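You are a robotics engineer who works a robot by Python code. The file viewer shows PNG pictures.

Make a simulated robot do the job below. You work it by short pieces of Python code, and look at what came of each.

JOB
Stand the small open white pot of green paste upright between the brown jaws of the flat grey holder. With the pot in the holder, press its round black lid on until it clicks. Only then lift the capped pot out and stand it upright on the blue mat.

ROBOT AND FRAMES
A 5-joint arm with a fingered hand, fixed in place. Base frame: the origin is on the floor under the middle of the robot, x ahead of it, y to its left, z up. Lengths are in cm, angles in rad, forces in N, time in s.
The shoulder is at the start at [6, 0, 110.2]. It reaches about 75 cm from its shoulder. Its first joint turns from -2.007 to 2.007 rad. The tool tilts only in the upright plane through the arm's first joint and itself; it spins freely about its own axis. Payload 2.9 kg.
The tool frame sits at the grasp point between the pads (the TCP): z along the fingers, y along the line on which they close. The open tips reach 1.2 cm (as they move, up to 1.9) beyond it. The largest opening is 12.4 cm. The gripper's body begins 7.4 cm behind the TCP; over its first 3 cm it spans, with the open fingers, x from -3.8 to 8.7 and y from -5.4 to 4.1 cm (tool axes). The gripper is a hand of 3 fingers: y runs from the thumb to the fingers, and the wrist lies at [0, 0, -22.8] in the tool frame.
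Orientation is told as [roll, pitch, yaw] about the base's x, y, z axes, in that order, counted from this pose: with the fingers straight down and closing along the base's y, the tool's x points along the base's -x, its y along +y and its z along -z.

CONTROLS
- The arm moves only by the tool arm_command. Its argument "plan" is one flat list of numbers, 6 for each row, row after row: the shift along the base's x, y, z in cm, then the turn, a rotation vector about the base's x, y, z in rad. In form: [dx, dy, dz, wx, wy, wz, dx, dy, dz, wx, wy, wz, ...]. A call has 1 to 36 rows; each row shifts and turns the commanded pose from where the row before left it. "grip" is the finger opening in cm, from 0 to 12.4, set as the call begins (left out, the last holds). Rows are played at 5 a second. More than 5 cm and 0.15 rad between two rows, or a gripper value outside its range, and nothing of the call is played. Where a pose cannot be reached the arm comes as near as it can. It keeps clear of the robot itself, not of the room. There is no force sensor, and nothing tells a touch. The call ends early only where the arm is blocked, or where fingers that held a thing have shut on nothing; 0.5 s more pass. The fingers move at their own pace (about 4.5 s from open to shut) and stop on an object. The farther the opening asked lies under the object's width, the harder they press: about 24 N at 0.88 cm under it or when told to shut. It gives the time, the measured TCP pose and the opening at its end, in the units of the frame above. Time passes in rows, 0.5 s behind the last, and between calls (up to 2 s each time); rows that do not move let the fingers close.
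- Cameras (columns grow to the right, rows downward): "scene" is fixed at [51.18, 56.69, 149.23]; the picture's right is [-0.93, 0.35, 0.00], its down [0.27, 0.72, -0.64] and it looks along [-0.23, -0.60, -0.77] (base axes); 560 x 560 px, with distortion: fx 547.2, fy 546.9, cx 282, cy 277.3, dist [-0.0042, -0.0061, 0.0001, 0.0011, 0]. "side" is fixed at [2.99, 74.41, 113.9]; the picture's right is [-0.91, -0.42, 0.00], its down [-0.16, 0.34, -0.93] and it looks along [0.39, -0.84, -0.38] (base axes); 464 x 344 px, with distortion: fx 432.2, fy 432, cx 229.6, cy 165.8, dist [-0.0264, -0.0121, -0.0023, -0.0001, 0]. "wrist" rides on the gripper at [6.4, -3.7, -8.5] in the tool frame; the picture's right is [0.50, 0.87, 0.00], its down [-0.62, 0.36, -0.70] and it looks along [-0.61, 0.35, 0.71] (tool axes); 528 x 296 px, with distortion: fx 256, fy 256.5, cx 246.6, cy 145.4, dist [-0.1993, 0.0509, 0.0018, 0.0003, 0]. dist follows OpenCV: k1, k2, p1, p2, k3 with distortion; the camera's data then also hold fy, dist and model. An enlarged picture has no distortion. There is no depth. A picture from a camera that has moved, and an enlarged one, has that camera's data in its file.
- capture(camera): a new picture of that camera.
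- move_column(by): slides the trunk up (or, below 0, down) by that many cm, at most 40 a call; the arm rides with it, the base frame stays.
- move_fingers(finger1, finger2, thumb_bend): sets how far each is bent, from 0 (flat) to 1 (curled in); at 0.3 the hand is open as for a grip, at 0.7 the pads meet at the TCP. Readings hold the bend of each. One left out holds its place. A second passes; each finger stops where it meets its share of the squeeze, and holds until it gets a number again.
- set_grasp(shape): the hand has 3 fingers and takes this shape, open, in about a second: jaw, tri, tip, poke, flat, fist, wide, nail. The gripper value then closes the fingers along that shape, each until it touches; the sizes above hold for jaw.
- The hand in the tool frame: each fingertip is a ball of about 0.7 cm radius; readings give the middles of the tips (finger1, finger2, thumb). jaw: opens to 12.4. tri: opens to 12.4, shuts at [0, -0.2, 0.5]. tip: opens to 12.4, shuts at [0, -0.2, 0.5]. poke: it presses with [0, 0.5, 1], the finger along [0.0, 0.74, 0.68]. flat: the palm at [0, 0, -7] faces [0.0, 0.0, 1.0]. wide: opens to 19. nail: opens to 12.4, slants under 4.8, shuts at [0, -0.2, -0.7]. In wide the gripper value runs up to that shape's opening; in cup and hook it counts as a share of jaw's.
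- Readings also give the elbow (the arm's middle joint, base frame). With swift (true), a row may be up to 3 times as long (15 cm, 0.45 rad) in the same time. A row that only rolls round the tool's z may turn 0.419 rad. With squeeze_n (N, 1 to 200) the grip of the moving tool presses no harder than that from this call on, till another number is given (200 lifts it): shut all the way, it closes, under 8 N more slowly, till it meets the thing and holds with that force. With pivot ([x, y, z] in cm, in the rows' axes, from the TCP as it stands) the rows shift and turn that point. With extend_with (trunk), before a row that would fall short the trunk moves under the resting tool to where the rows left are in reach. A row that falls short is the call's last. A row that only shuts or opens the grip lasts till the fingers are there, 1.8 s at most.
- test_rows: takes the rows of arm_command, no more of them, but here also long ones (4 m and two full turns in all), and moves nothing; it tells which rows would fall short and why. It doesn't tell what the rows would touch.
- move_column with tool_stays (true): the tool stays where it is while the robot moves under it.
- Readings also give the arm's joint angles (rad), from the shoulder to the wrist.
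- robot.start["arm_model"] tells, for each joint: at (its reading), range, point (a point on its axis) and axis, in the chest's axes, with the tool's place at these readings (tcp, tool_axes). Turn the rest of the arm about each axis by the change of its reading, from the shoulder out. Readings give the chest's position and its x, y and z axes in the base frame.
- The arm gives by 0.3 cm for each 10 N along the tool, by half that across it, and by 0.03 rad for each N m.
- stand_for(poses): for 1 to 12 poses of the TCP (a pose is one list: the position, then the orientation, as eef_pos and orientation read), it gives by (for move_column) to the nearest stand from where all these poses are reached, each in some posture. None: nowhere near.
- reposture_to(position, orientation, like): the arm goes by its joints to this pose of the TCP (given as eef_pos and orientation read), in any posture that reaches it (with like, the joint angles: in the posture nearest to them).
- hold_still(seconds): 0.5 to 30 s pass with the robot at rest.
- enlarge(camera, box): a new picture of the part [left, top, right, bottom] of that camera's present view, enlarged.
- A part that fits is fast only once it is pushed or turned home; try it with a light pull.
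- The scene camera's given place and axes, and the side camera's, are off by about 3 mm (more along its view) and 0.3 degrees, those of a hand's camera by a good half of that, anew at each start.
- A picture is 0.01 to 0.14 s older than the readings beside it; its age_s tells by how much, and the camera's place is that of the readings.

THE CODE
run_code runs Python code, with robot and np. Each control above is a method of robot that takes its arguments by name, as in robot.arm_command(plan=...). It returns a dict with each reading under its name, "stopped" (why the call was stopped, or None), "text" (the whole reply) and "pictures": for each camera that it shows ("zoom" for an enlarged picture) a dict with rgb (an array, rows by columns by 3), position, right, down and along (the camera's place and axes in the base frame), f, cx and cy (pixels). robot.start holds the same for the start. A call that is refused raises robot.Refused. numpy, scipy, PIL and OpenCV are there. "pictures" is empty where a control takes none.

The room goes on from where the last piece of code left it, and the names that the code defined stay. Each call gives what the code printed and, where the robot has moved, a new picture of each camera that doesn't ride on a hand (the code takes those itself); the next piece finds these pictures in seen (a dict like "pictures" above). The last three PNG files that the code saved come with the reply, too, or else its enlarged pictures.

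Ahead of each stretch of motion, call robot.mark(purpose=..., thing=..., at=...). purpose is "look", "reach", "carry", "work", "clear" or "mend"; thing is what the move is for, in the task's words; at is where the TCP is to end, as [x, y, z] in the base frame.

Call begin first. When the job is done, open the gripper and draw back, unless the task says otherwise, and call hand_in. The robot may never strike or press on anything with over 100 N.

Request:
begin()

```text
The code runs in /workdir/runs/start0.
t: 0.0
eef_pos: [33.94, -3.06, 103.85]
orientation: [-0.002, 0.001, 0.0]
gripper_width: 12.41
shape: jaw
bend: [0.3, 0.3, 0.3]
fingertips: [[5.91, 3.42, 0.49], [-5.87, 3.39, 0.51], [-0.03, -6.88, 0.52]]
joint angles: [0.112, 0.178, 0.0, 2.082, 0.0, 0.881, -1.684]
elbow: [14.35, -1.19, 138.28]
trunk travel left (down, up): [-64.3, 34.7]
chest position: [0.01, -0.02, 110.13]
chest axes: [[1.0, 0.0004, -0.0001], [-0.0004, 1.0, -0.001], [0.0001, 0.001, 1.0]]
at 0 s; pictures: scene, side
```

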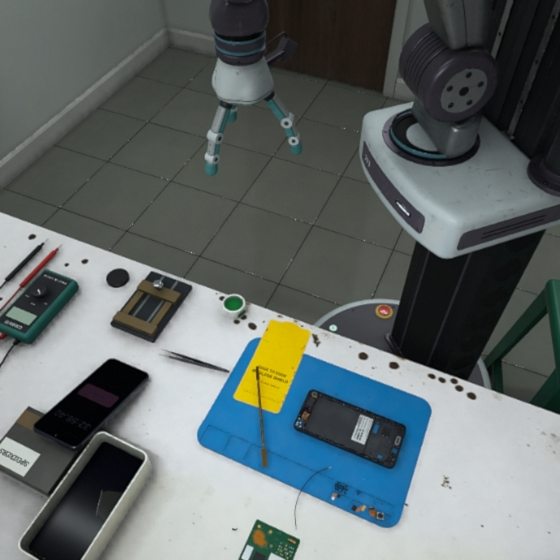

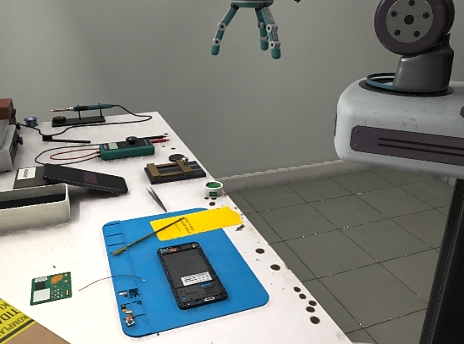

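```python
from PIL import Image
import cv2, json
print({k:(v if k!='pictures' else list(v)) for k,v in robot.start.items()})
def save(p,name):
    Image.fromarray(p['rgb']).save(name)
z1=robot.enlarge(camera='scene',box=[90,240,270,360])
print(z1['text'])
z1=z1['pictures']['zoom']; save(z1,'z1.png')
print({k:v for k,v in z1.items() if k!='rgb'}, z1['rgb'].shape)
z2=robot.enlarge(camera='side',box=[135,140,235,215])['pictures']['zoom']; save(z2,'z2.png')
w=robot.capture(camera='wrist')['pictures']['wrist']; save(w,'w.png')
print({k:v for k,v in w.items() if k!='rgb'})
```

```text
{'stopped': None, 'text': 't: 0.0\neef_pos: [33.94, -3.06, 103.85]\norientation: [-0.002, 0.001, 0.0]\ngripper_width: 12.41\nshape: jaw\nbend: [0.3, 0.3, 0.3]\nfingertips: [[5.91, 3.42, 0.49], [-5.87, 3.39, 0.51], [-0.03, -6.88, 0.52]]\njoint angles: [0.112, 0.178, 0.0, 2.082, 0.0, 0.881, -1.684]\nelbow: [14.35, -1.19, 138.28]\ntrunk travel left (down, up): [-64.3, 34.7]\nchest position: [0.01, -0.02, 110.13]\nchest axes: [[1.0, 0.0004, -0.0001], [-0.0004, 1.0, -0.001], [0.0001, 0.001, 1.0]]', 't': 0.0, 'eef_pos': [33.94, -3.06, 103.85], 'orientation': [-0.002, 0.001, 0.0], 'gripper_width': 12.41, 'shape': 'jaw', 'bend': [0.3, 0.3, 0.3], 'fingertips': [[5.91, 3.42, 0.49], [-5.87, 3.39, 0.51], [-0.03, -6.88, 0.52]], 'joint angles': [0.112, 0.178, 0.0, 2.082, 0.0, 0.881, -1.684], 'elbow': [14.35, -1.19, 138.28], 'trunk travel left (down, up)': [-64.3, 34.7], 'chest position': [0.01, -0.02, 110.13], 'chest axes': [[1.0, 0.0004, -0.0001], [-0.0004, 1.0, -0.001], [0.0001, 0.001, 1.0]], 'pictures': ['scene', 'wrist', 'side'], 'arm_model': {'at': [0.11257, 0.17837, 0.0, 2.08148, 0.0, 0.88174, -1.68372], 'range': [[-1.95477, 1.95477], [-0.31416, 2.70526], [0.0, 0.0], [0.03491, 2.56563], [0.0, 0.0], [-2.00713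, 2.00713], [-3.00197, 3.00197]], 'point': [[5.99, -0.1, -9.99], [5.99, -0.11, 0.01], [7.54, -0.3, 8.69], [14.39, -1.09, 28.34], [22.02, -1.95, 26.28], [33.82, -3.27, 16.5], [33.82, -3.27, 9.5]], 'axis': [[0.0001, 0.001, -1.0], [0.1123, 0.9937, 0.001], [0.0, 0.0, 0.0], [0.1123, 0.9937, 0.001], [0.0, 0.0, 0.0], [0.1123, 0.9937, 0.001], [0.0002, 0.001, -1.0]], 'slides': [False, False, False, False, False, False, False], 'tcp': [33.82, -3.25, -6.31], 'tool_axes': [[-1.0, -0.0004, -0.0002], [-0.0004, 1.0, 0.001], [0.0002, 0.001, -1.0]]}}
3.11 times; it has an f, cx and cy of its own
{'position': array([ 51.18,  56.69, 149.23]), 'right': array([-0.9349,  0.3549,  0.    ]), 'down': array([ 0.2724,  0.7176, -0.641 ]), 'along': array([-0.2275, -0.5993, -0.7675]), 'f': 1699.2, 'cx': 597.3, 'cy': 209.3, 'age_s': 0.024} (560, 560, 3)
{'position': array([ 27.54,  -6.71, 112.32]), 'right': array([-0.4991,  0.8665, -0.0012]), 'down': array([0.6177, 0.3567, 0.7009]), 'along': array([ 0.6077,  0.3492, -0.7132]), 'f': 256.0, 'cx': 246.6, 'cy': 145.4, 'fy': 256.5, 'dist': array([-0.1993,  0.0509,  0.0018,  0.0003,  0.    ]), 'model': 'radial', 'age_s': 0.043}
at 0 s; pictures: z1.png, z2.png, w.png
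```

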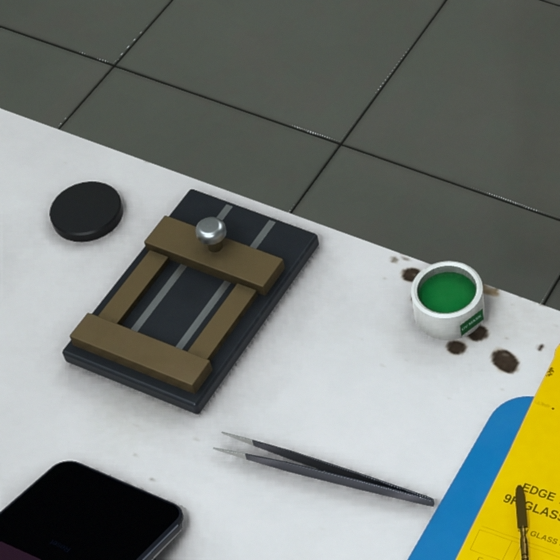

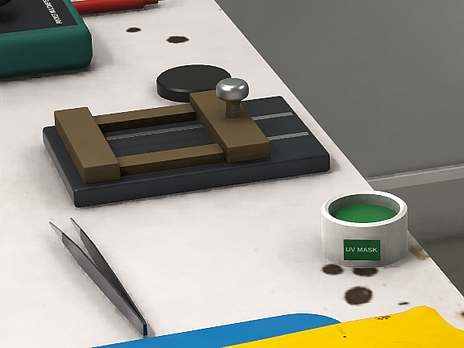

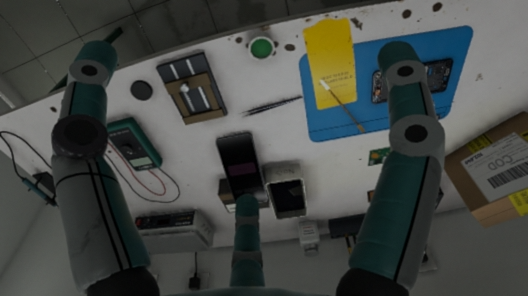

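```python
def zoom(cam,box,name=None):
    p=robot.enlarge(camera=cam,box=box)['pictures']['zoom']
    if name: save(p,name)
    return p
def ray(p,u,v):
    fy=p.get('fy',p['f'])
    if 'dist' in p:
        K=np.array([[p['f'],0,p['cx']],[0,fy,p['cy']],[0,0,1.]])
        x,y=cv2.undistortPointsIter(np.array([[[u,v]]],float),K,np.array(p['dist'],float),None,None,(3,100,1e-9))[0,0]
    else:
        x,y=(u-p['cx'])/p['f'],(v-p['cy'])/fy
    d=np.array(p['right'])*x+np.array(p['down'])*y+np.array(p['along'])
    return np.array(p['position'],float),d/np.linalg.norm(d)
def proj(p,X):
    X=np.atleast_2d(np.array(X,float))-np.array(p['position'])
    c=np.stack([X@np.array(p['right']),X@np.array(p['down']),X@np.array(p['along'])],1)
    x=c[:,0]/c[:,2];y=c[:,1]/c[:,2]
    if 'dist' in p:
        k1,k2,p1,p2,k3=p['dist'];r2=x*x+y*y;g=1+k1*r2+k2*r2**2+k3*r2**3
        x,y=x*g+2*p1*x*y+p2*(r2+2*x*x),y*g+p1*(r2+2*y*y)+2*p2*x*y
    return np.stack([p['f']*x+p['cx'],p.get('fy',p['f'])*y+p['cy']],1)
def tri(*obs):
    A=np.zeros((3,3));b=np.zeros(3);R=[]
    for p,u,v in obs:
        o,d=ray(p,u,v);M=np.eye(3)-np.outer(d,d);A+=M;b+=M@o;R.append((M,o))
    X=np.linalg.solve(A,b)
    return X,[float(np.linalg.norm(M@(X-o))) for M,o in R]
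def onz(p,u,v,z):
    o,d=ray(p,u,v);return o+d*(z-o[2])/d[2]
np.set_printoptions(precision=3,suppress=True)
sH=zoom('scene',[102,256,195,349],'a.png')
dH=zoom('side',[140,143,217,200],'b.png')
wH=zoom('wrist',[125,45,245,130],'c.png')
for p in (sH,dH,wH): print({k:v for k,v in p.items() if k!='rgb'}, p['rgb'].shape)
```

```text
{'position': array([ 51.18,  56.69, 149.23]), 'right': array([-0.935,  0.355,  0.   ]), 'down': array([ 0.272,  0.718, -0.641]), 'along': array([-0.228, -0.599, -0.767]), 'f': 3284.4, 'cx': 1082.4, 'cy': 128.4, 'age_s': 0.024} (560, 560, 3)
{'position': array([  2.99,  74.41, 113.9 ]), 'right': array([-0.91 , -0.415,  0.   ]), 'down': array([-0.156,  0.342, -0.926]), 'along': array([ 0.385, -0.843, -0.376]), 'f': 2601.5, 'cx': 539.9, 'cy': 139.2, 'age_s': 0.039} (348, 464, 3)
{'position': array([ 27.54,  -6.71, 112.32]), 'right': array([-0.499,  0.867, -0.001]), 'down': array([0.618, 0.357, 0.701]), 'along': array([ 0.608,  0.349, -0.713]), 'f': 807.5, 'cx': 475.3, 'cy': 344.6, 'age_s': 0.043} (296, 528, 3)
at 0 s; pictures: a.png, b.png, c.png
```

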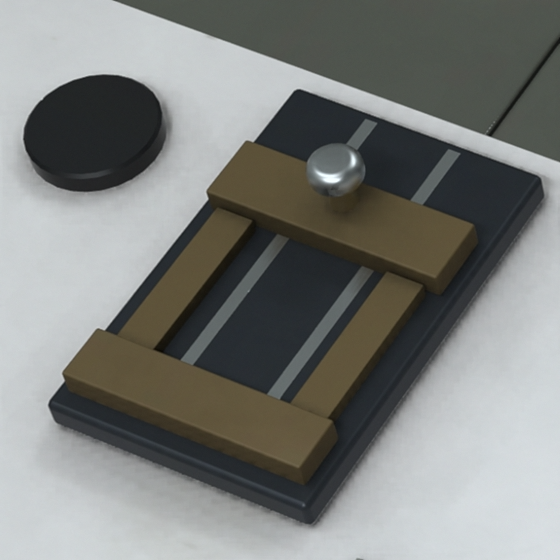

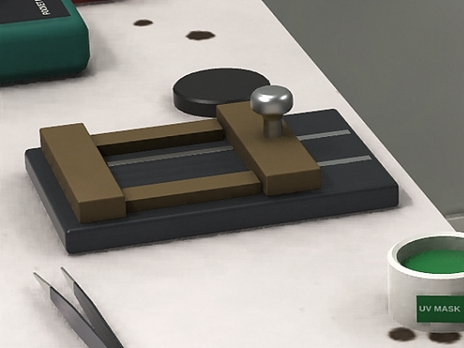

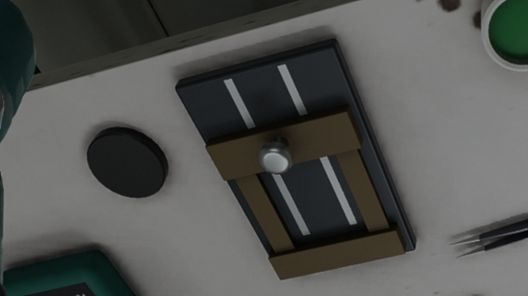

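```python
pts={
'knob':[(sH,335,165),(dH,271.5,95),(wH,275,160)],
'base_corner(right/robot side)':[(sH,542,178),(dH,398,184),(wH,334,40)],
'base_corner(near)':[(sH,311,511),(dH,67,233),(wH,415,249)],
'base far robot':[(sH,297,89),(dH,335,109),(wH,176,86)],
'base left':[(sH,49,404),(dH,25,150)],
'jawK a':[(sH,477,227),(dH,320,168),(wH,349,112)],
'jawK b':[(sH,438,278),(dH,266,175),(wH,360,147)],
'jawK c':[(sH,207,190),(dH,216,104),(wH,224,180)],
'jawK d':[(sH,246,141),(wH,206,147)],
'jawF a':[(sH,335,421),(dH,125,196),(wH,397,232)],
'jawF b':[(sH,301,468),(dH,79,203),(wH,405,253)],
'jawF c':[(sH,63,373),(dH,39,128),(wH,280,279)],
'jawF d':[(sH,98,329),(dH,81,124),(wH,269,259)],
}
P={}
for k,o in pts.items():
    X,e=tri(*o);P[k]=X;print(k,X,np.round(e,2))
sP=zoom('scene',[205,276,265,336],'a.png')
dP=zoom('side',[190,172,238,208],'b.png')
wP=zoom('wrist',[232,24,292,70],'c.png')
```

```text
knob [50.213 -4.635 78.577] [0.1  0.06 0.12]
base_corner(right/robot side) [44.696 -4.32  75.967] [0.08 0.06 0.05]
base_corner(near) [53.44   4.44  75.951] [0.21 0.04 0.21]
base far robot [ 50.533 -10.039  76.012] [0.05 0.05 0.04]
base left [59.185 -1.245 76.043] [0.05 0.05]
jawK a [46.974 -2.396 77.008] [0.11 0.05 0.15]
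jawK b [48.465 -1.114 76.947] [0.17 0.05 0.18]
jawK c [53.752 -6.385 76.995] [0.09 0.05 0.08]
jawK d [52.313 -7.754 77.065] [0.06 0.06]
jawF a [52.137  2.687 77.   ] [0.13 0.09 0.19]
jawF b [53.324  3.759 76.897] [0.15 0.06 0.16]
jawF c [58.652 -1.557 76.907] [0.12 0.07 0.09]
jawF d [57.503 -2.63  76.933] [0.11 0.08 0.12]
at 0 s; pictures: a.png, b.png, c.png
```

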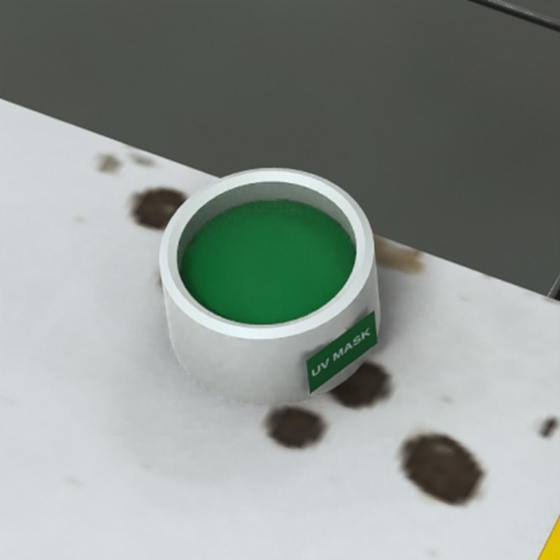

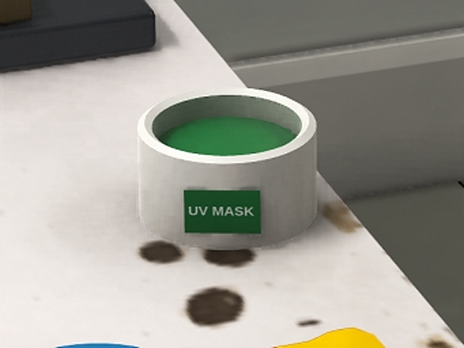

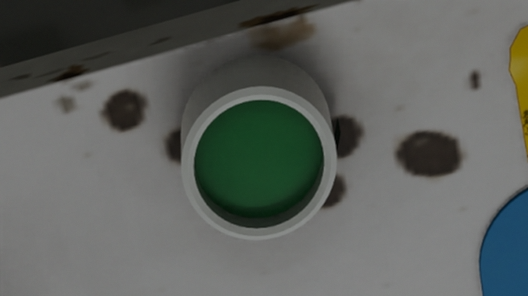

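```python
print('pot top',tri((sP,267,253),(dP,227,126),(wP,259,163)))
print('spot',tri((sP,442,468),(dP,214,305),(wP,428,154)))
print('spot2',tri((sP,296,427),(dP,160,251)))
print('spot3',tri((sP,160,208),(wP,124,110)))
for p,l in ((sP,[(160,255),(374,251),(267,168),(267,338)]),(dP,[(137,127),(317,125)]),(wP,[(181,163),(337,163),(259,87),(259,240)])):
    print([onz(p,u,v,77.2) for u,v in l])
sL=zoom('scene',[95,255,141,301],'a.png')
dL=zoom('side',[158,145,196,173],'b.png')
wL=zoom('wrist',[120,72,165,108],'c.png')
```

```text
pot top (array([39.387,  2.686, 77.06 ]), [0.1430375365098444, 0.05675375201760455, 0.1688407505808937])
spot (array([37.657,  6.828, 75.102]), [0.18855513381727812, 0.05392860186052307, 0.22023404265571736])
spot2 (array([39.657,  5.214, 75.169]), [0.057754351611388755, 0.0577543516113928])
spot3 (array([40.586, -0.425, 75.252]), [0.1471897330876657, 0.1471897330876647])
[array([41.05 ,  2.177, 77.2  ]), array([37.483,  3.436, 77.2  ]), array([38.69 ,  0.981, 77.2  ]), array([39.829,  4.583, 77.2  ])]
[array([40.885,  3.909, 77.2  ]), array([37.475,  2.24 , 77.2  ])]
[array([40.454,  0.988, 77.2  ]), array([38.57 ,  4.255, 77.2  ]), array([37.994,  1.659, 77.2  ]), array([41.169,  3.671, 77.2  ])]
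at 0 s; pictures: a.png, b.png, c.png
```

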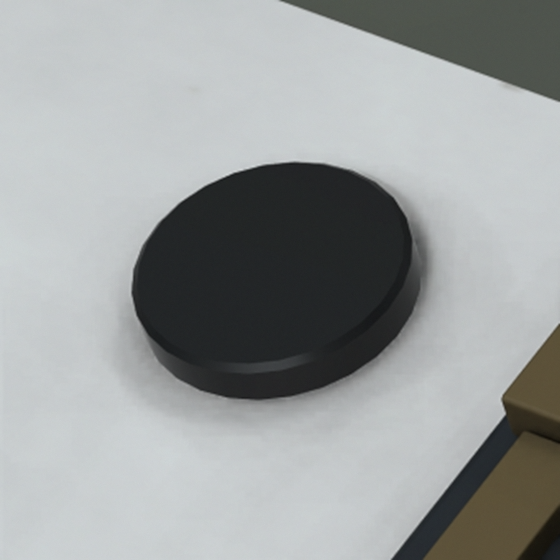

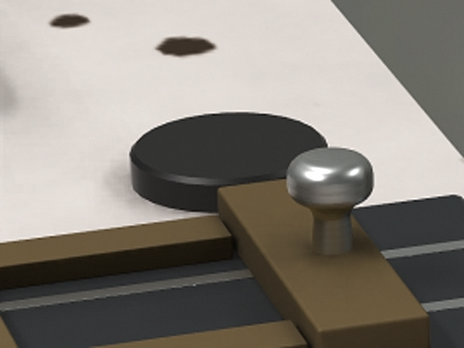

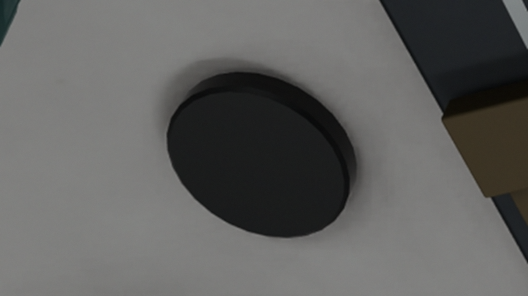

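```python
print('lid top',tri((sL,272,266),(dL,229,149),(wL,258,162)))
for p,l in ((sL,[(132,290),(412,243),(272,162),(272,371)]),(dL,[(130,158),(328,150)]),(wL,[(167,135),(349,190)])):
    print([onz(p,u,v,75.8) for u,v in l])
def circ(c,r,z,n=90):
    t=np.linspace(0,2*np.pi,n);return np.stack([c[0]+r*np.cos(t),c[1]+r*np.sin(t),np.full(n,z)],1)
def over(p,curves,name,scale=1,gain=1):
    im=np.clip(p['rgb'].astype(float)*gain,0,255).astype(np.uint8)
    im=cv2.resize(im,None,fx=scale,fy=scale,interpolation=cv2.INTER_CUBIC)
    cols=[(255,0,0),(0,255,255),(255,255,0),(255,0,255),(0,255,0),(255,128,0)]
    for i,c in enumerate(curves):
        q=(proj(p,c)+0.5)*scale-0.5
        if len(q)==1: cv2.circle(im,tuple(int(round(a)) for a in q[0]),3,cols[i%6],1)
        else: cv2.polylines(im,[np.round(q*16).astype(np.int32)],False,cols[i%6],1,cv2.LINE_AA,4)
    if name: Image.fromarray(im).save(name)
    return im
from scipy.optimize import least_squares
# pocket
for k,o in {'railR in K':[(sH,386,272),(dH,252,170),(wH,336,155)],
 'railR out K':[(sH,424,287),(dH,262,181),(wH,357,149)],
 'railL in K':[(sH,252,221),(dH,223,129),(wH,256,174)],
 'railL out K':[(sH,217,208),(dH,217,119),(wH,236,179)],
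 'stripe1':[(sH,370,121),(dH,349,131),(wH,228,80)],
 'stripe2':[(sH,454,152),(dH,370,157),(wH,282,65)]}.items():
    X,e=tri(*o);P[k]=X;print(k,X,np.round(e,2))
u=P['base_corner(near)']-P['base_corner(right/robot side)']+P['base left']-P['base far robot'];u[2]=0;u/=np.linalg.norm(u)
v=np.array([-u[1],u[0],0]);print(u,v,np.degrees(np.arctan2(u[1],u[0])))
for k,X in P.items(): print(k,round(X@u,2),round(X@v,2),round(X[2],2))
```

```text
lid top (array([ 56.422, -11.095,  75.689]), [0.06375826800334419, 0.0464072943448277, 0.07640344732563524])
[array([ 58.311, -11.246,  75.8  ]), array([ 54.381, -10.7  ,  75.8  ]), array([ 56.005, -12.972,  75.8  ]), array([56.69 , -9.028, 75.8  ])]
[array([57.772, -9.47 , 75.8  ]), array([ 54.37 , -11.519,  75.8  ])]
[array([ 56.734, -13.03 ,  75.8  ]), array([56.137, -9.144, 75.8  ])]
railR in K [49.672 -1.997 76.643] [0.08 0.09 0.15]
railR out K [48.813 -1.199 76.627] [0.1  0.09 0.18]
railL in K [52.777 -5.111 76.627] [0.07 0.09 0.13]
railL out K [53.577 -5.923 76.623] [0.04 0.12 0.14]
stripe1 [48.829 -7.972 76.142] [0.07 0.08 0.12]
stripe2 [46.844 -6.001 76.121] [0.08 0.07 0.12]
[0.704 0.71  0.   ] [-0.71   0.704  0.   ] 45.259587198195916
knob 32.05 -38.93 78.58
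base_corner(right/robot side) 28.39 -34.79 75.97
base_corner(near) 40.77 -34.83 75.95
base far robot 28.44 -42.96 76.01
base left 40.78 -42.92 76.04
jawK a 31.36 -35.05 77.01
jawK b 33.32 -35.21 76.95
jawK c 33.3 -42.67 76.99
jawK d 31.31 -42.62 77.07
jawF a 38.61 -35.14 77.0
jawF b 40.2 -35.23 76.9
jawF c 40.18 -42.76 76.91
jawF d 38.61 -42.7 76.93
railR in K 33.55 -36.69 76.64
railR out K 33.51 -35.52 76.63
railL in K 33.52 -41.09 76.63
railL out K 33.51 -42.23 76.62
stripe1 28.71 -40.29 76.14
stripe2 28.71 -37.5 76.12
at 0 s; pictures: none, as the robot has not moved
```

```python
sM=zoom('scene',[180,290,450,540])
def topview(p,x0,x1,y0,y1,z,s=20):
    xs=np.arange(x1,x0,-1/s);ys=np.arange(y1,y0,-1/s)
    Y,X=np.meshgrid(ys,xs)
    q=proj(p,np.stack([X.ravel(),Y.ravel(),np.full(X.size,z)],1)).astype(np.float32)
    im=cv2.remap(p['rgb'],q[:,0].reshape(X.shape),q[:,1].reshape(X.shape),cv2.INTER_LINEAR)
    return im
im=topview(sM,15,55,0,42,75.3)
for x in range(15,56,5):
    cv2.line(im,(0,(55-x)*20),(839,(55-x)*20),(255,0,0),1);cv2.putText(im,str(x),(2,(55-x)*20-2),0,0.5,(255,0,0))
for y in range(0,42,5):
    cv2.line(im,((42-y)*20,0),((42-y)*20,799),(255,0,0),1);cv2.putText(im,str(y),((42-y)*20+2,12),0,0.5,(255,0,0))
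Image.fromarray(im).save('a.png')
ims=[]
for p,uv in ((sL,(272,266)),(dL,(229,149)),(wL,(258,162))):
    c=onz(p,*uv,75.75)
    ims.append(over(p,[circ(c,1.9,75.8),circ(c,2.0,75.7),circ(c,2.0,75.1)],None,gain=1.8))
def hcat(ims):
    H=max(i.shape[0] for i in ims)
    return np.concatenate([np.pad(i,((0,H-i.shape[0]),(0,0),(0,0))) for i in ims],1)
Image.fromarray(hcat(ims)).save('b.png')
ims=[]
for p,uv in ((sP,(267,253)),(dP,(227,126)),(wP,(259,163))):
    c=onz(p,*uv,77.06)
    ims.append(over(p,[circ(c,1.8,77.1),circ(c,1.9,77.0),circ(c,1.9,75.1)],None,gain=1))
Image.fromarray(hcat(ims)).save('c.png')
```

```text
at 0 s; pictures: a.png, b.png, c.png
```

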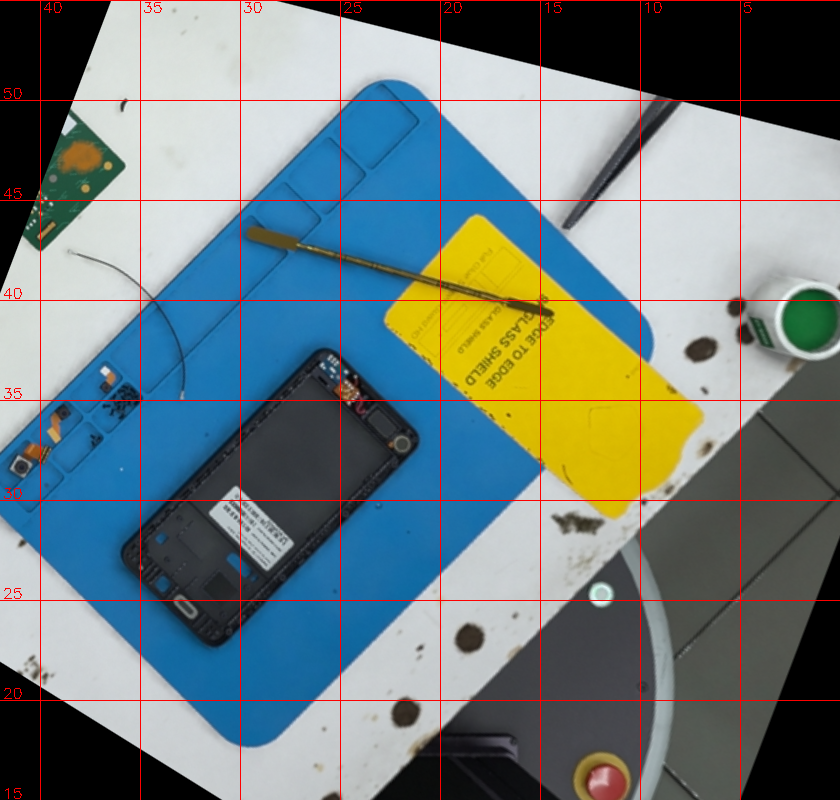

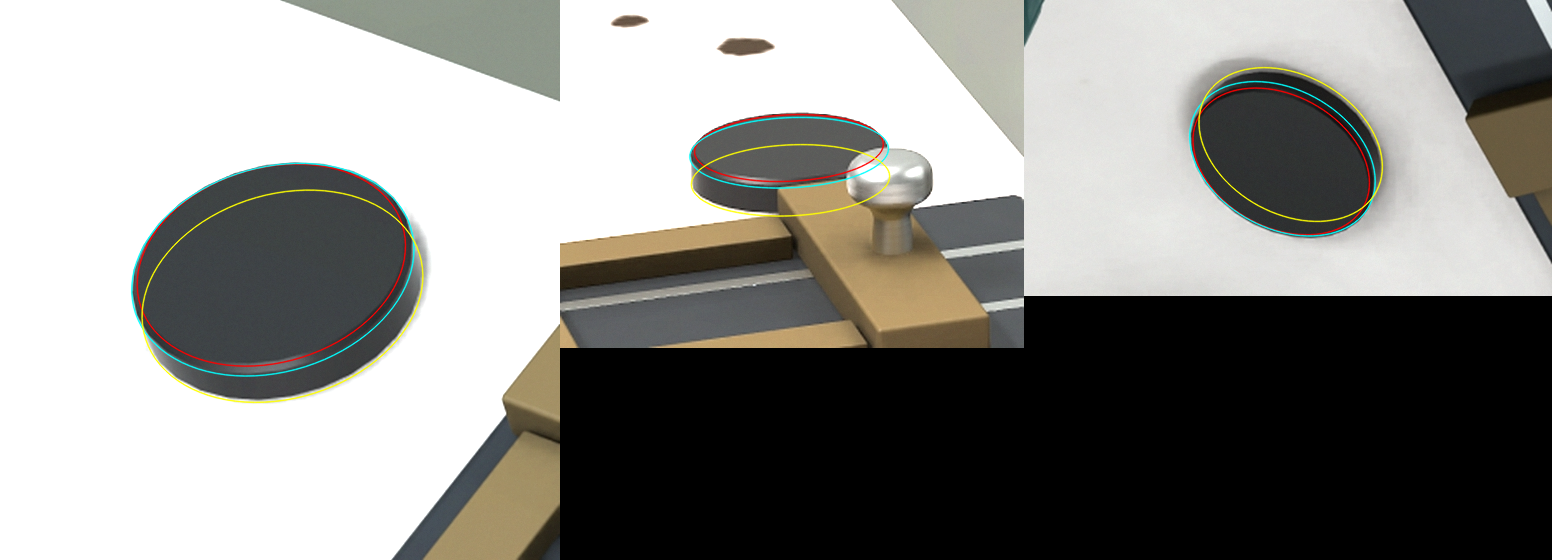

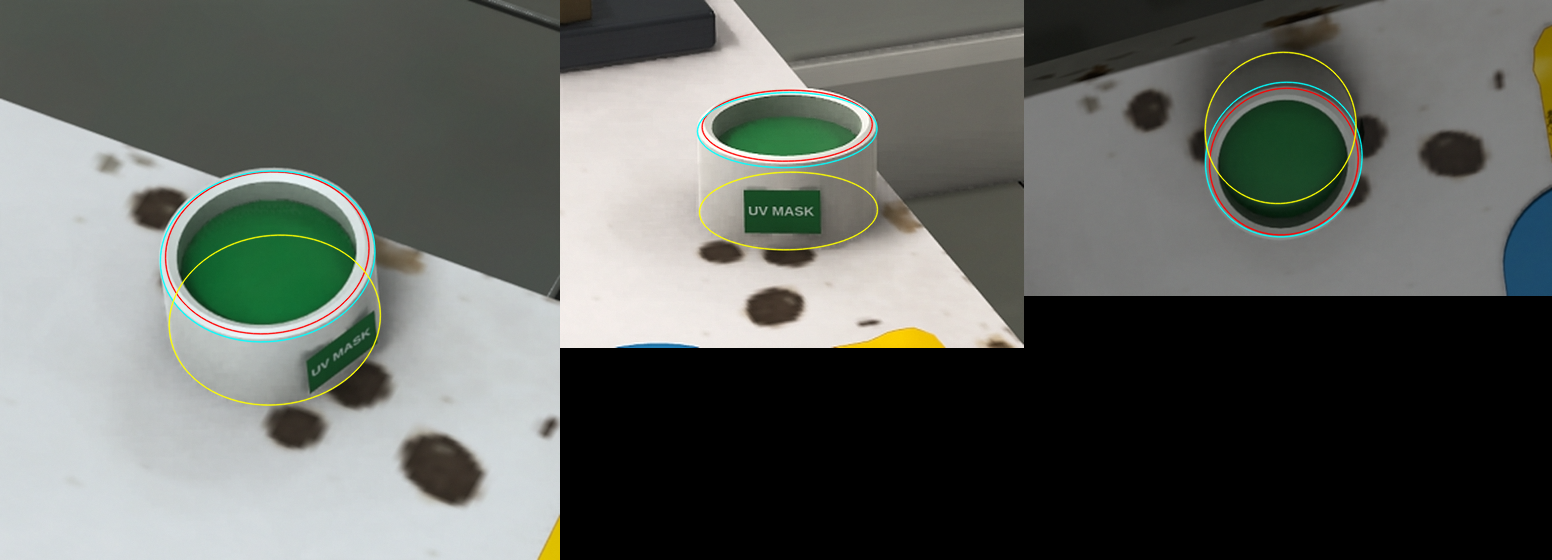

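```python
yaw=np.radians(15.3)
poses=[[39.4,2.7,77.8,0,0,yaw],[39.4,2.7,86,0,0,yaw],[52.9,-1.85,77.5,0,0,yaw],[52.9,-1.85,85,0,0,yaw],[56.4,-11.1,76.5,0,0,yaw],[56.4,-11.1,83,0,0,yaw],[44.2,22,78,0,0,yaw],[44.2,22,88,0,0,yaw]]
r=robot.stand_for(poses=poses);print(r['text'])
for p in poses: print(p, robot.stand_for(poses=[p])['text'])
print(robot.test_rows(plan=[5.46,5.76,-18,0,0,yaw, 0,0,-8,0,0,0, 0,0,6,0,0,0, 13.5,-4.5,0,0,0,0, 0,0,-5,0,0,0,0,0,4,0,0,0,3.5,-9.3,0,0,0,0,0,0,-6,0,0,0])['text'])
a=zoom('scene',[190,60,320,190],'a.png')
b=zoom('side',[200,0,300,75],'b.png')
S0=robot.start['pictures']['scene'];D0=robot.start['pictures']['side'];W0=robot.start['pictures']['wrist']
sF0,dF0=a,b
```

```text
by: None
[39.4, 2.7, 77.8, 0, 0, np.float64(0.26703537555513246)] by: 0.0
[39.4, 2.7, 86, 0, 0, np.float64(0.26703537555513246)] by: 0.0
[52.9, -1.85, 77.5, 0, 0, np.float64(0.26703537555513246)] by: -10.0
[52.9, -1.85, 85, 0, 0, np.float64(0.26703537555513246)] by: 0.0
[56.4, -11.1, 76.5, 0, 0, np.float64(0.26703537555513246)] by: None
[56.4, -11.1, 83, 0, 0, np.float64(0.26703537555513246)] by: None
[44.2, 22, 78, 0, 0, np.float64(0.26703537555513246)] by: -10.0
[44.2, 22, 88, 0, 0, np.float64(0.26703537555513246)] by: 0.0
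would fall short: row 8 (row 8: the arm is stretched; short by 1.1 cm and 0.0 rad; another posture of the arm reaches the last pose; with extend_with the robot looks for a place from which the rows are in reach)
fingertips at the last pose, as now bent (base frame): [[49.7, -9.5, 76.4], [61.1, -6.3, 76.4], [58.1, -17.8, 76.4]]
at 0 s; pictures: scene, side, a.png, b.png
```

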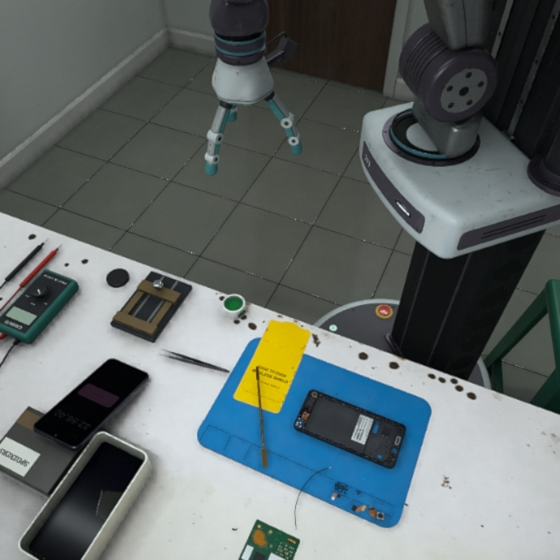

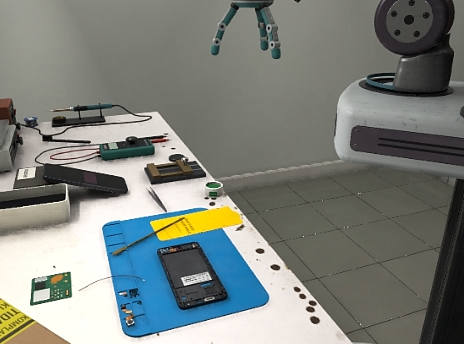

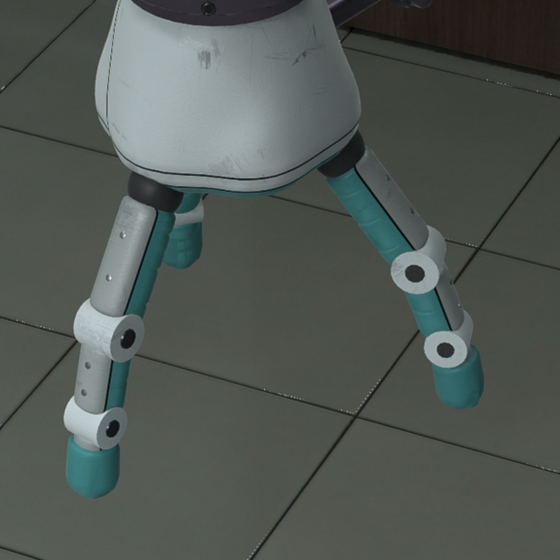

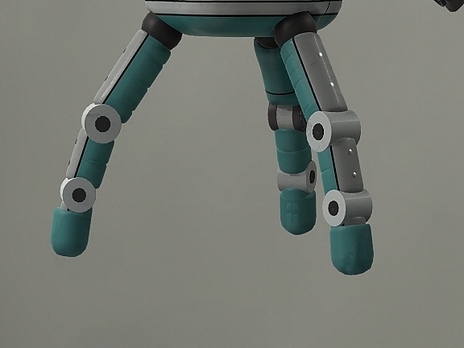

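```python
from scipy.spatial.transform import Rotation as Rot
from scipy.interpolate import PchipInterpolator
def show(r):
    print({k:r.get(k) for k in ('stopped','t','eef_pos','orientation','gripper_width','bend','fingertips','joint angles','chest position')})
def rows_for(way,dyaw=0.0,step=3.0,n=None,rnd=2.0):
    way=[np.array(w,float) for w in way]
    pts=[way[0]]
    for i in range(1,len(way)-1):
        a,b,c=way[i-1],way[i],way[i+1]
        la,lc=np.linalg.norm(a-b),np.linalg.norm(c-b)
        p0=b+(a-b)/la*min(rnd,la*0.5);p2=b+(c-b)/lc*min(rnd,lc*0.5)
        for t in np.linspace(0,1,12): pts.append((1-t)**2*p0+2*t*(1-t)*b+t*t*p2)
    pts.append(way[-1]);pts=np.array(pts)
    s=np.r_[0,np.cumsum(np.linalg.norm(np.diff(pts,axis=0),axis=1))]
    if n is None: n=max(2,int(np.ceil(1.5*s[-1]/step)),int(np.ceil(1.5*abs(dyaw)/0.13)))
    t=np.linspace(0,1,n+1);f=3*t*t-2*t**3
    q=np.stack([np.interp(f*s[-1],s,pts[:,k]) for k in range(3)],1)
    R=np.zeros((n,6));R[:,:3]=np.diff(q,axis=0);R[:,5]=np.diff(f)*dyaw
    return R
def go(*way,dyaw=0.0,step=3.0,n=None,rnd=2.0,**kw):
    global cmd,last
    R=rows_for([cmd,*way],dyaw,step,n,rnd)
    last=robot.arm_command(plan=[float(x) for x in R.ravel()],**kw)
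    cmd=np.array(way[-1],float);show(last);print('cmd',cmd)
    return last
robot.mark(purpose='reach',thing='small open white pot of green paste',at=[39.4,2.7,77.8])
last=robot.move_column(by=-8);show(last)
cmd=np.array(last['eef_pos'])
W1=robot.capture(camera='wrist')['pictures']['wrist']
def zoomat(cam,X,half,ref=None,name=None):
    ref=ref or {'scene':S0,'side':D0}[cam]
    c=proj(ref,X)[0];H,W=ref['rgb'].shape[:2]
    hx=half;hy=half*H/W
    box=[int(max(0,c[0]-hx)),int(max(0,c[1]-hy)),int(min(W,c[0]+hx)),int(min(H,c[1]+hy))]
    return zoom(cam,box,name)
go([39.4,2.7,82.5],dyaw=yaw,grip=6.0)
print(list(last['pictures']))
W2=robot.capture(camera='wrist')['pictures']['wrist'];r2=last
over(W2,[circ([39.39,2.69],1.8,77.1),circ([39.39,2.69],1.9,75.2)],'a.png',scale=2,gain=1.5);
```

```text
{'stopped': None, 't': 1.5, 'eef_pos': [33.84, -3.09, 95.98], 'orientation': [-0.002, 0.001, 0.0], 'gripper_width': 12.41, 'bend': [0.3, 0.3, 0.3], 'fingertips': [[5.91, 3.42, 0.49], [-5.87, 3.39, 0.51], [-0.03, -6.88, 0.52]], 'joint angles': [0.112, 0.176, 0.0, 2.082, 0.0, 0.881, -1.684], 'chest position': [0.08, 0.03, 102.18]}
{'stopped': None, 't': 4.2, 'eef_pos': [39.36, 2.63, 82.34], 'orientation': [-0.001, 0.002, 0.268], 'gripper_width': 6.03, 'bend': [0.51, 0.51, 0.5], 'fingertips': [[3.31, 1.83, 0.44], [-3.2, 1.8, 0.37], [-0.01, -3.64, 0.6]], 'joint angles': [-0.075, 0.642, 0.0, 2.025, 0.0, 0.476, -1.765], 'chest position': [0.12, 0.09, 102.12]}
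cmd [39.4  2.7 82.5]
[]
at 4 s; pictures: scene, side, a.png
```

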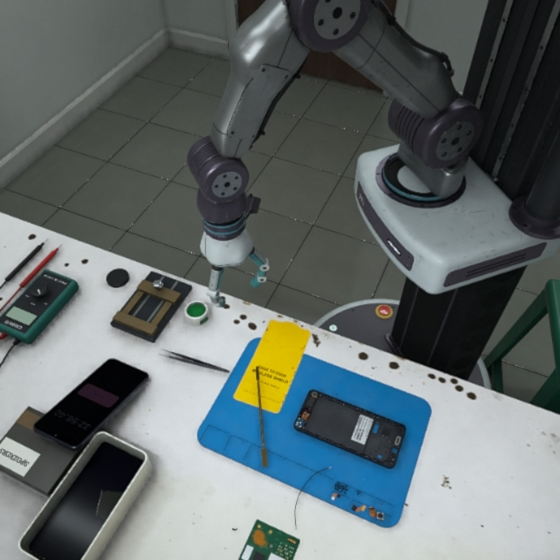

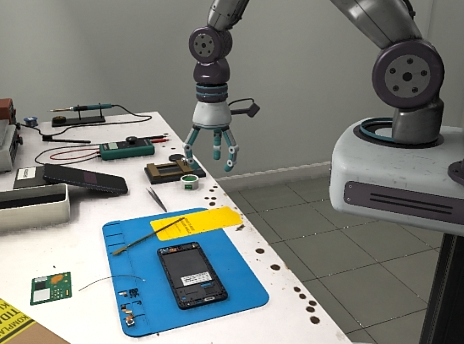

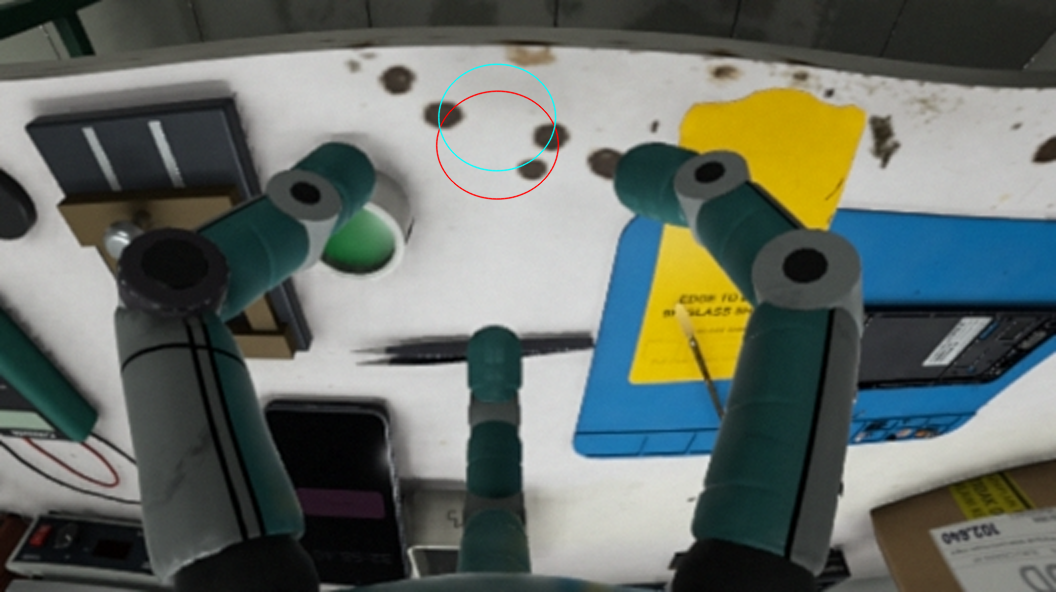

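```python
c=onz(seen['scene'],197,310,77.06);print(c)
sP2=zoomat('scene',c-[0,0,1],30);dP2=zoomat('side',c-[0,0,1],24);wP2=zoomat('wrist',c-[0,0,1],70,ref=W2)
Image.fromarray(hcat([p['rgb'] for p in (sP2,dP2,wP2)])).save('a.png')
sH2=zoom('scene',[102,256,195,349]);dH2=zoom('side',[140,143,217,200])
Image.fromarray(hcat([sH['rgb'],sH2['rgb'],dH2['rgb']])).save('b.png')
over(W1,[circ([39.39,2.69],1.8,77.1)],'c.png',scale=2,gain=1.5);
```

```text
[45.279  1.921 77.06 ]
at 4 s; pictures: a.png, b.png, c.png
```

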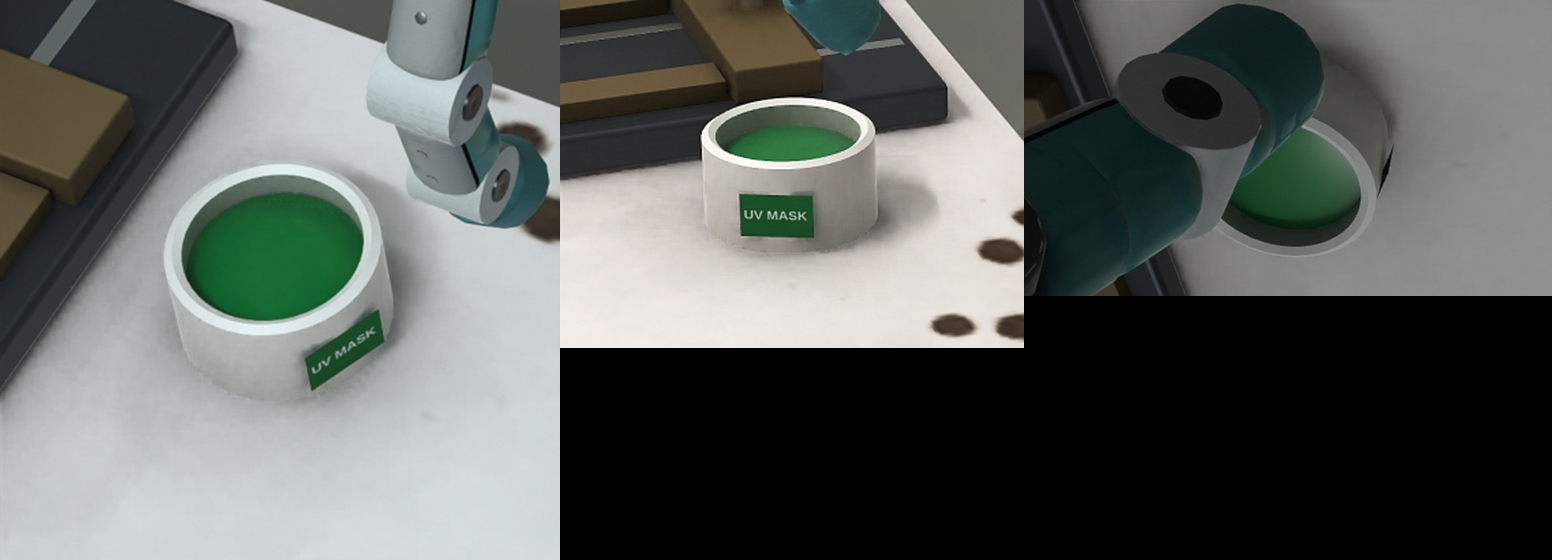

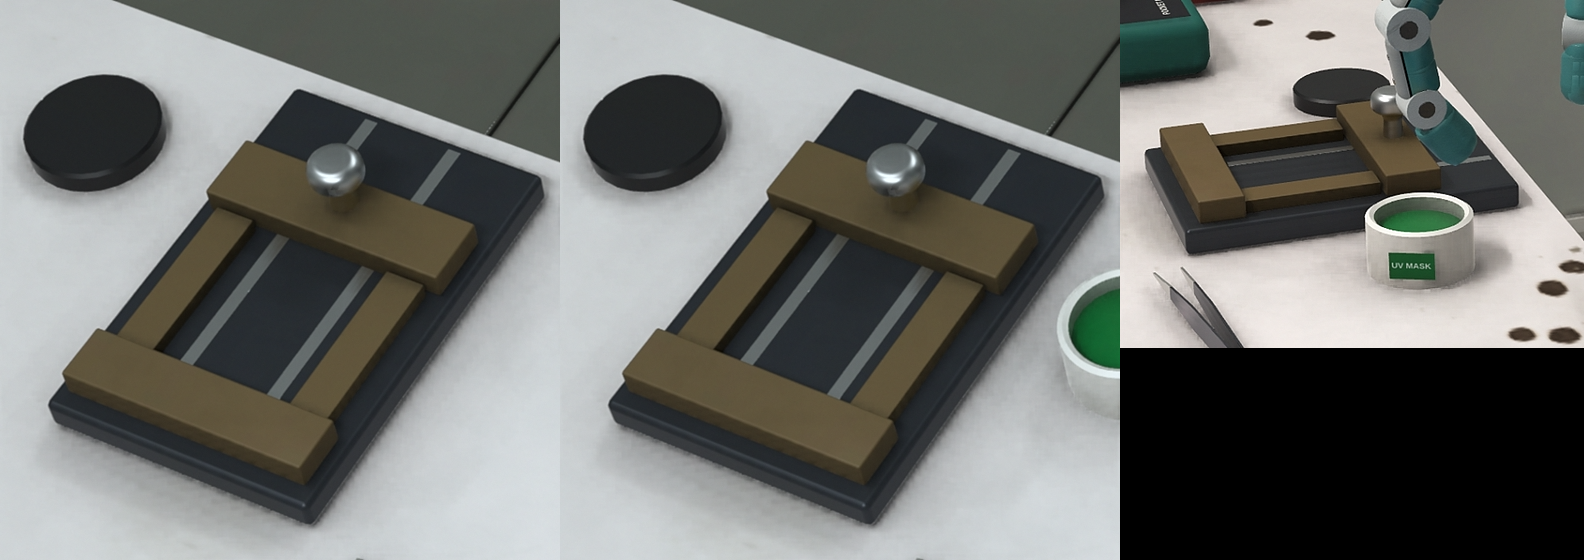

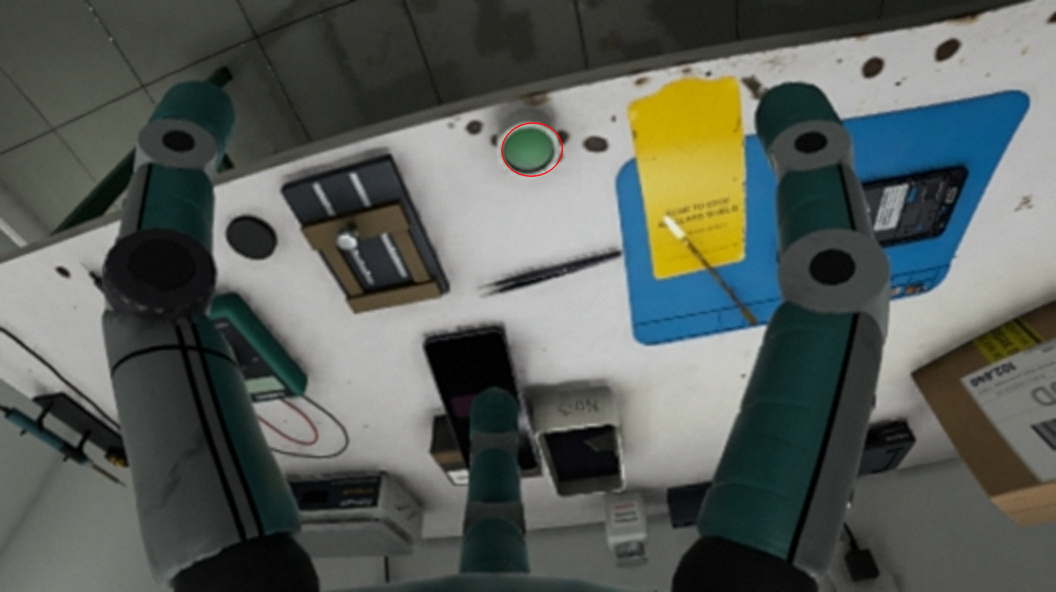

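```python
print('pot',tri((sP2,274.5,249),(dP2,229,132)))
w2H=zoom('wrist',[0,35,175,190]);w2S=zoom('wrist',[160,10,330,105])
def up(p,s=2,g=1.8): return over(p,[],None,scale=s,gain=g)
Image.fromarray(up(w2H,3,2.2)).save('a.png');Image.fromarray(up(w2S)).save('b.png')
sF2=zoomat('scene',[39.4,2.65,84],50);dF2=zoomat('side',[39.4,2.65,84],40)
def toolR(r):
    return Rot.from_euler('xyz',r['orientation']).as_matrix()@np.diag([-1.,1,-1])
def tips(r):
    return np.array(r['eef_pos'])+np.array(r['fingertips'])@toolR(r).T
def ball(p,c,r=0.7):
    d=np.array(c)-p['position'];d/=np.linalg.norm(d);a=np.cross(d,[0,0,1.]);a/=np.linalg.norm(a);b=np.cross(d,a)
    t=np.linspace(0,2*np.pi,40)[:,None];return c+r*(np.cos(t)*a+np.sin(t)*b)
Image.fromarray(hcat([over(p,[ball(p,t) for t in tips(last)],None,scale=1.5,gain=1.2) for p in (sF2,dF2)])).save('c.png')
```

```text
pot (array([45.369,  1.906, 77.139]), [0.02029331241754732, 0.02029331241754515])
at 4 s; pictures: a.png, b.png, c.png
```

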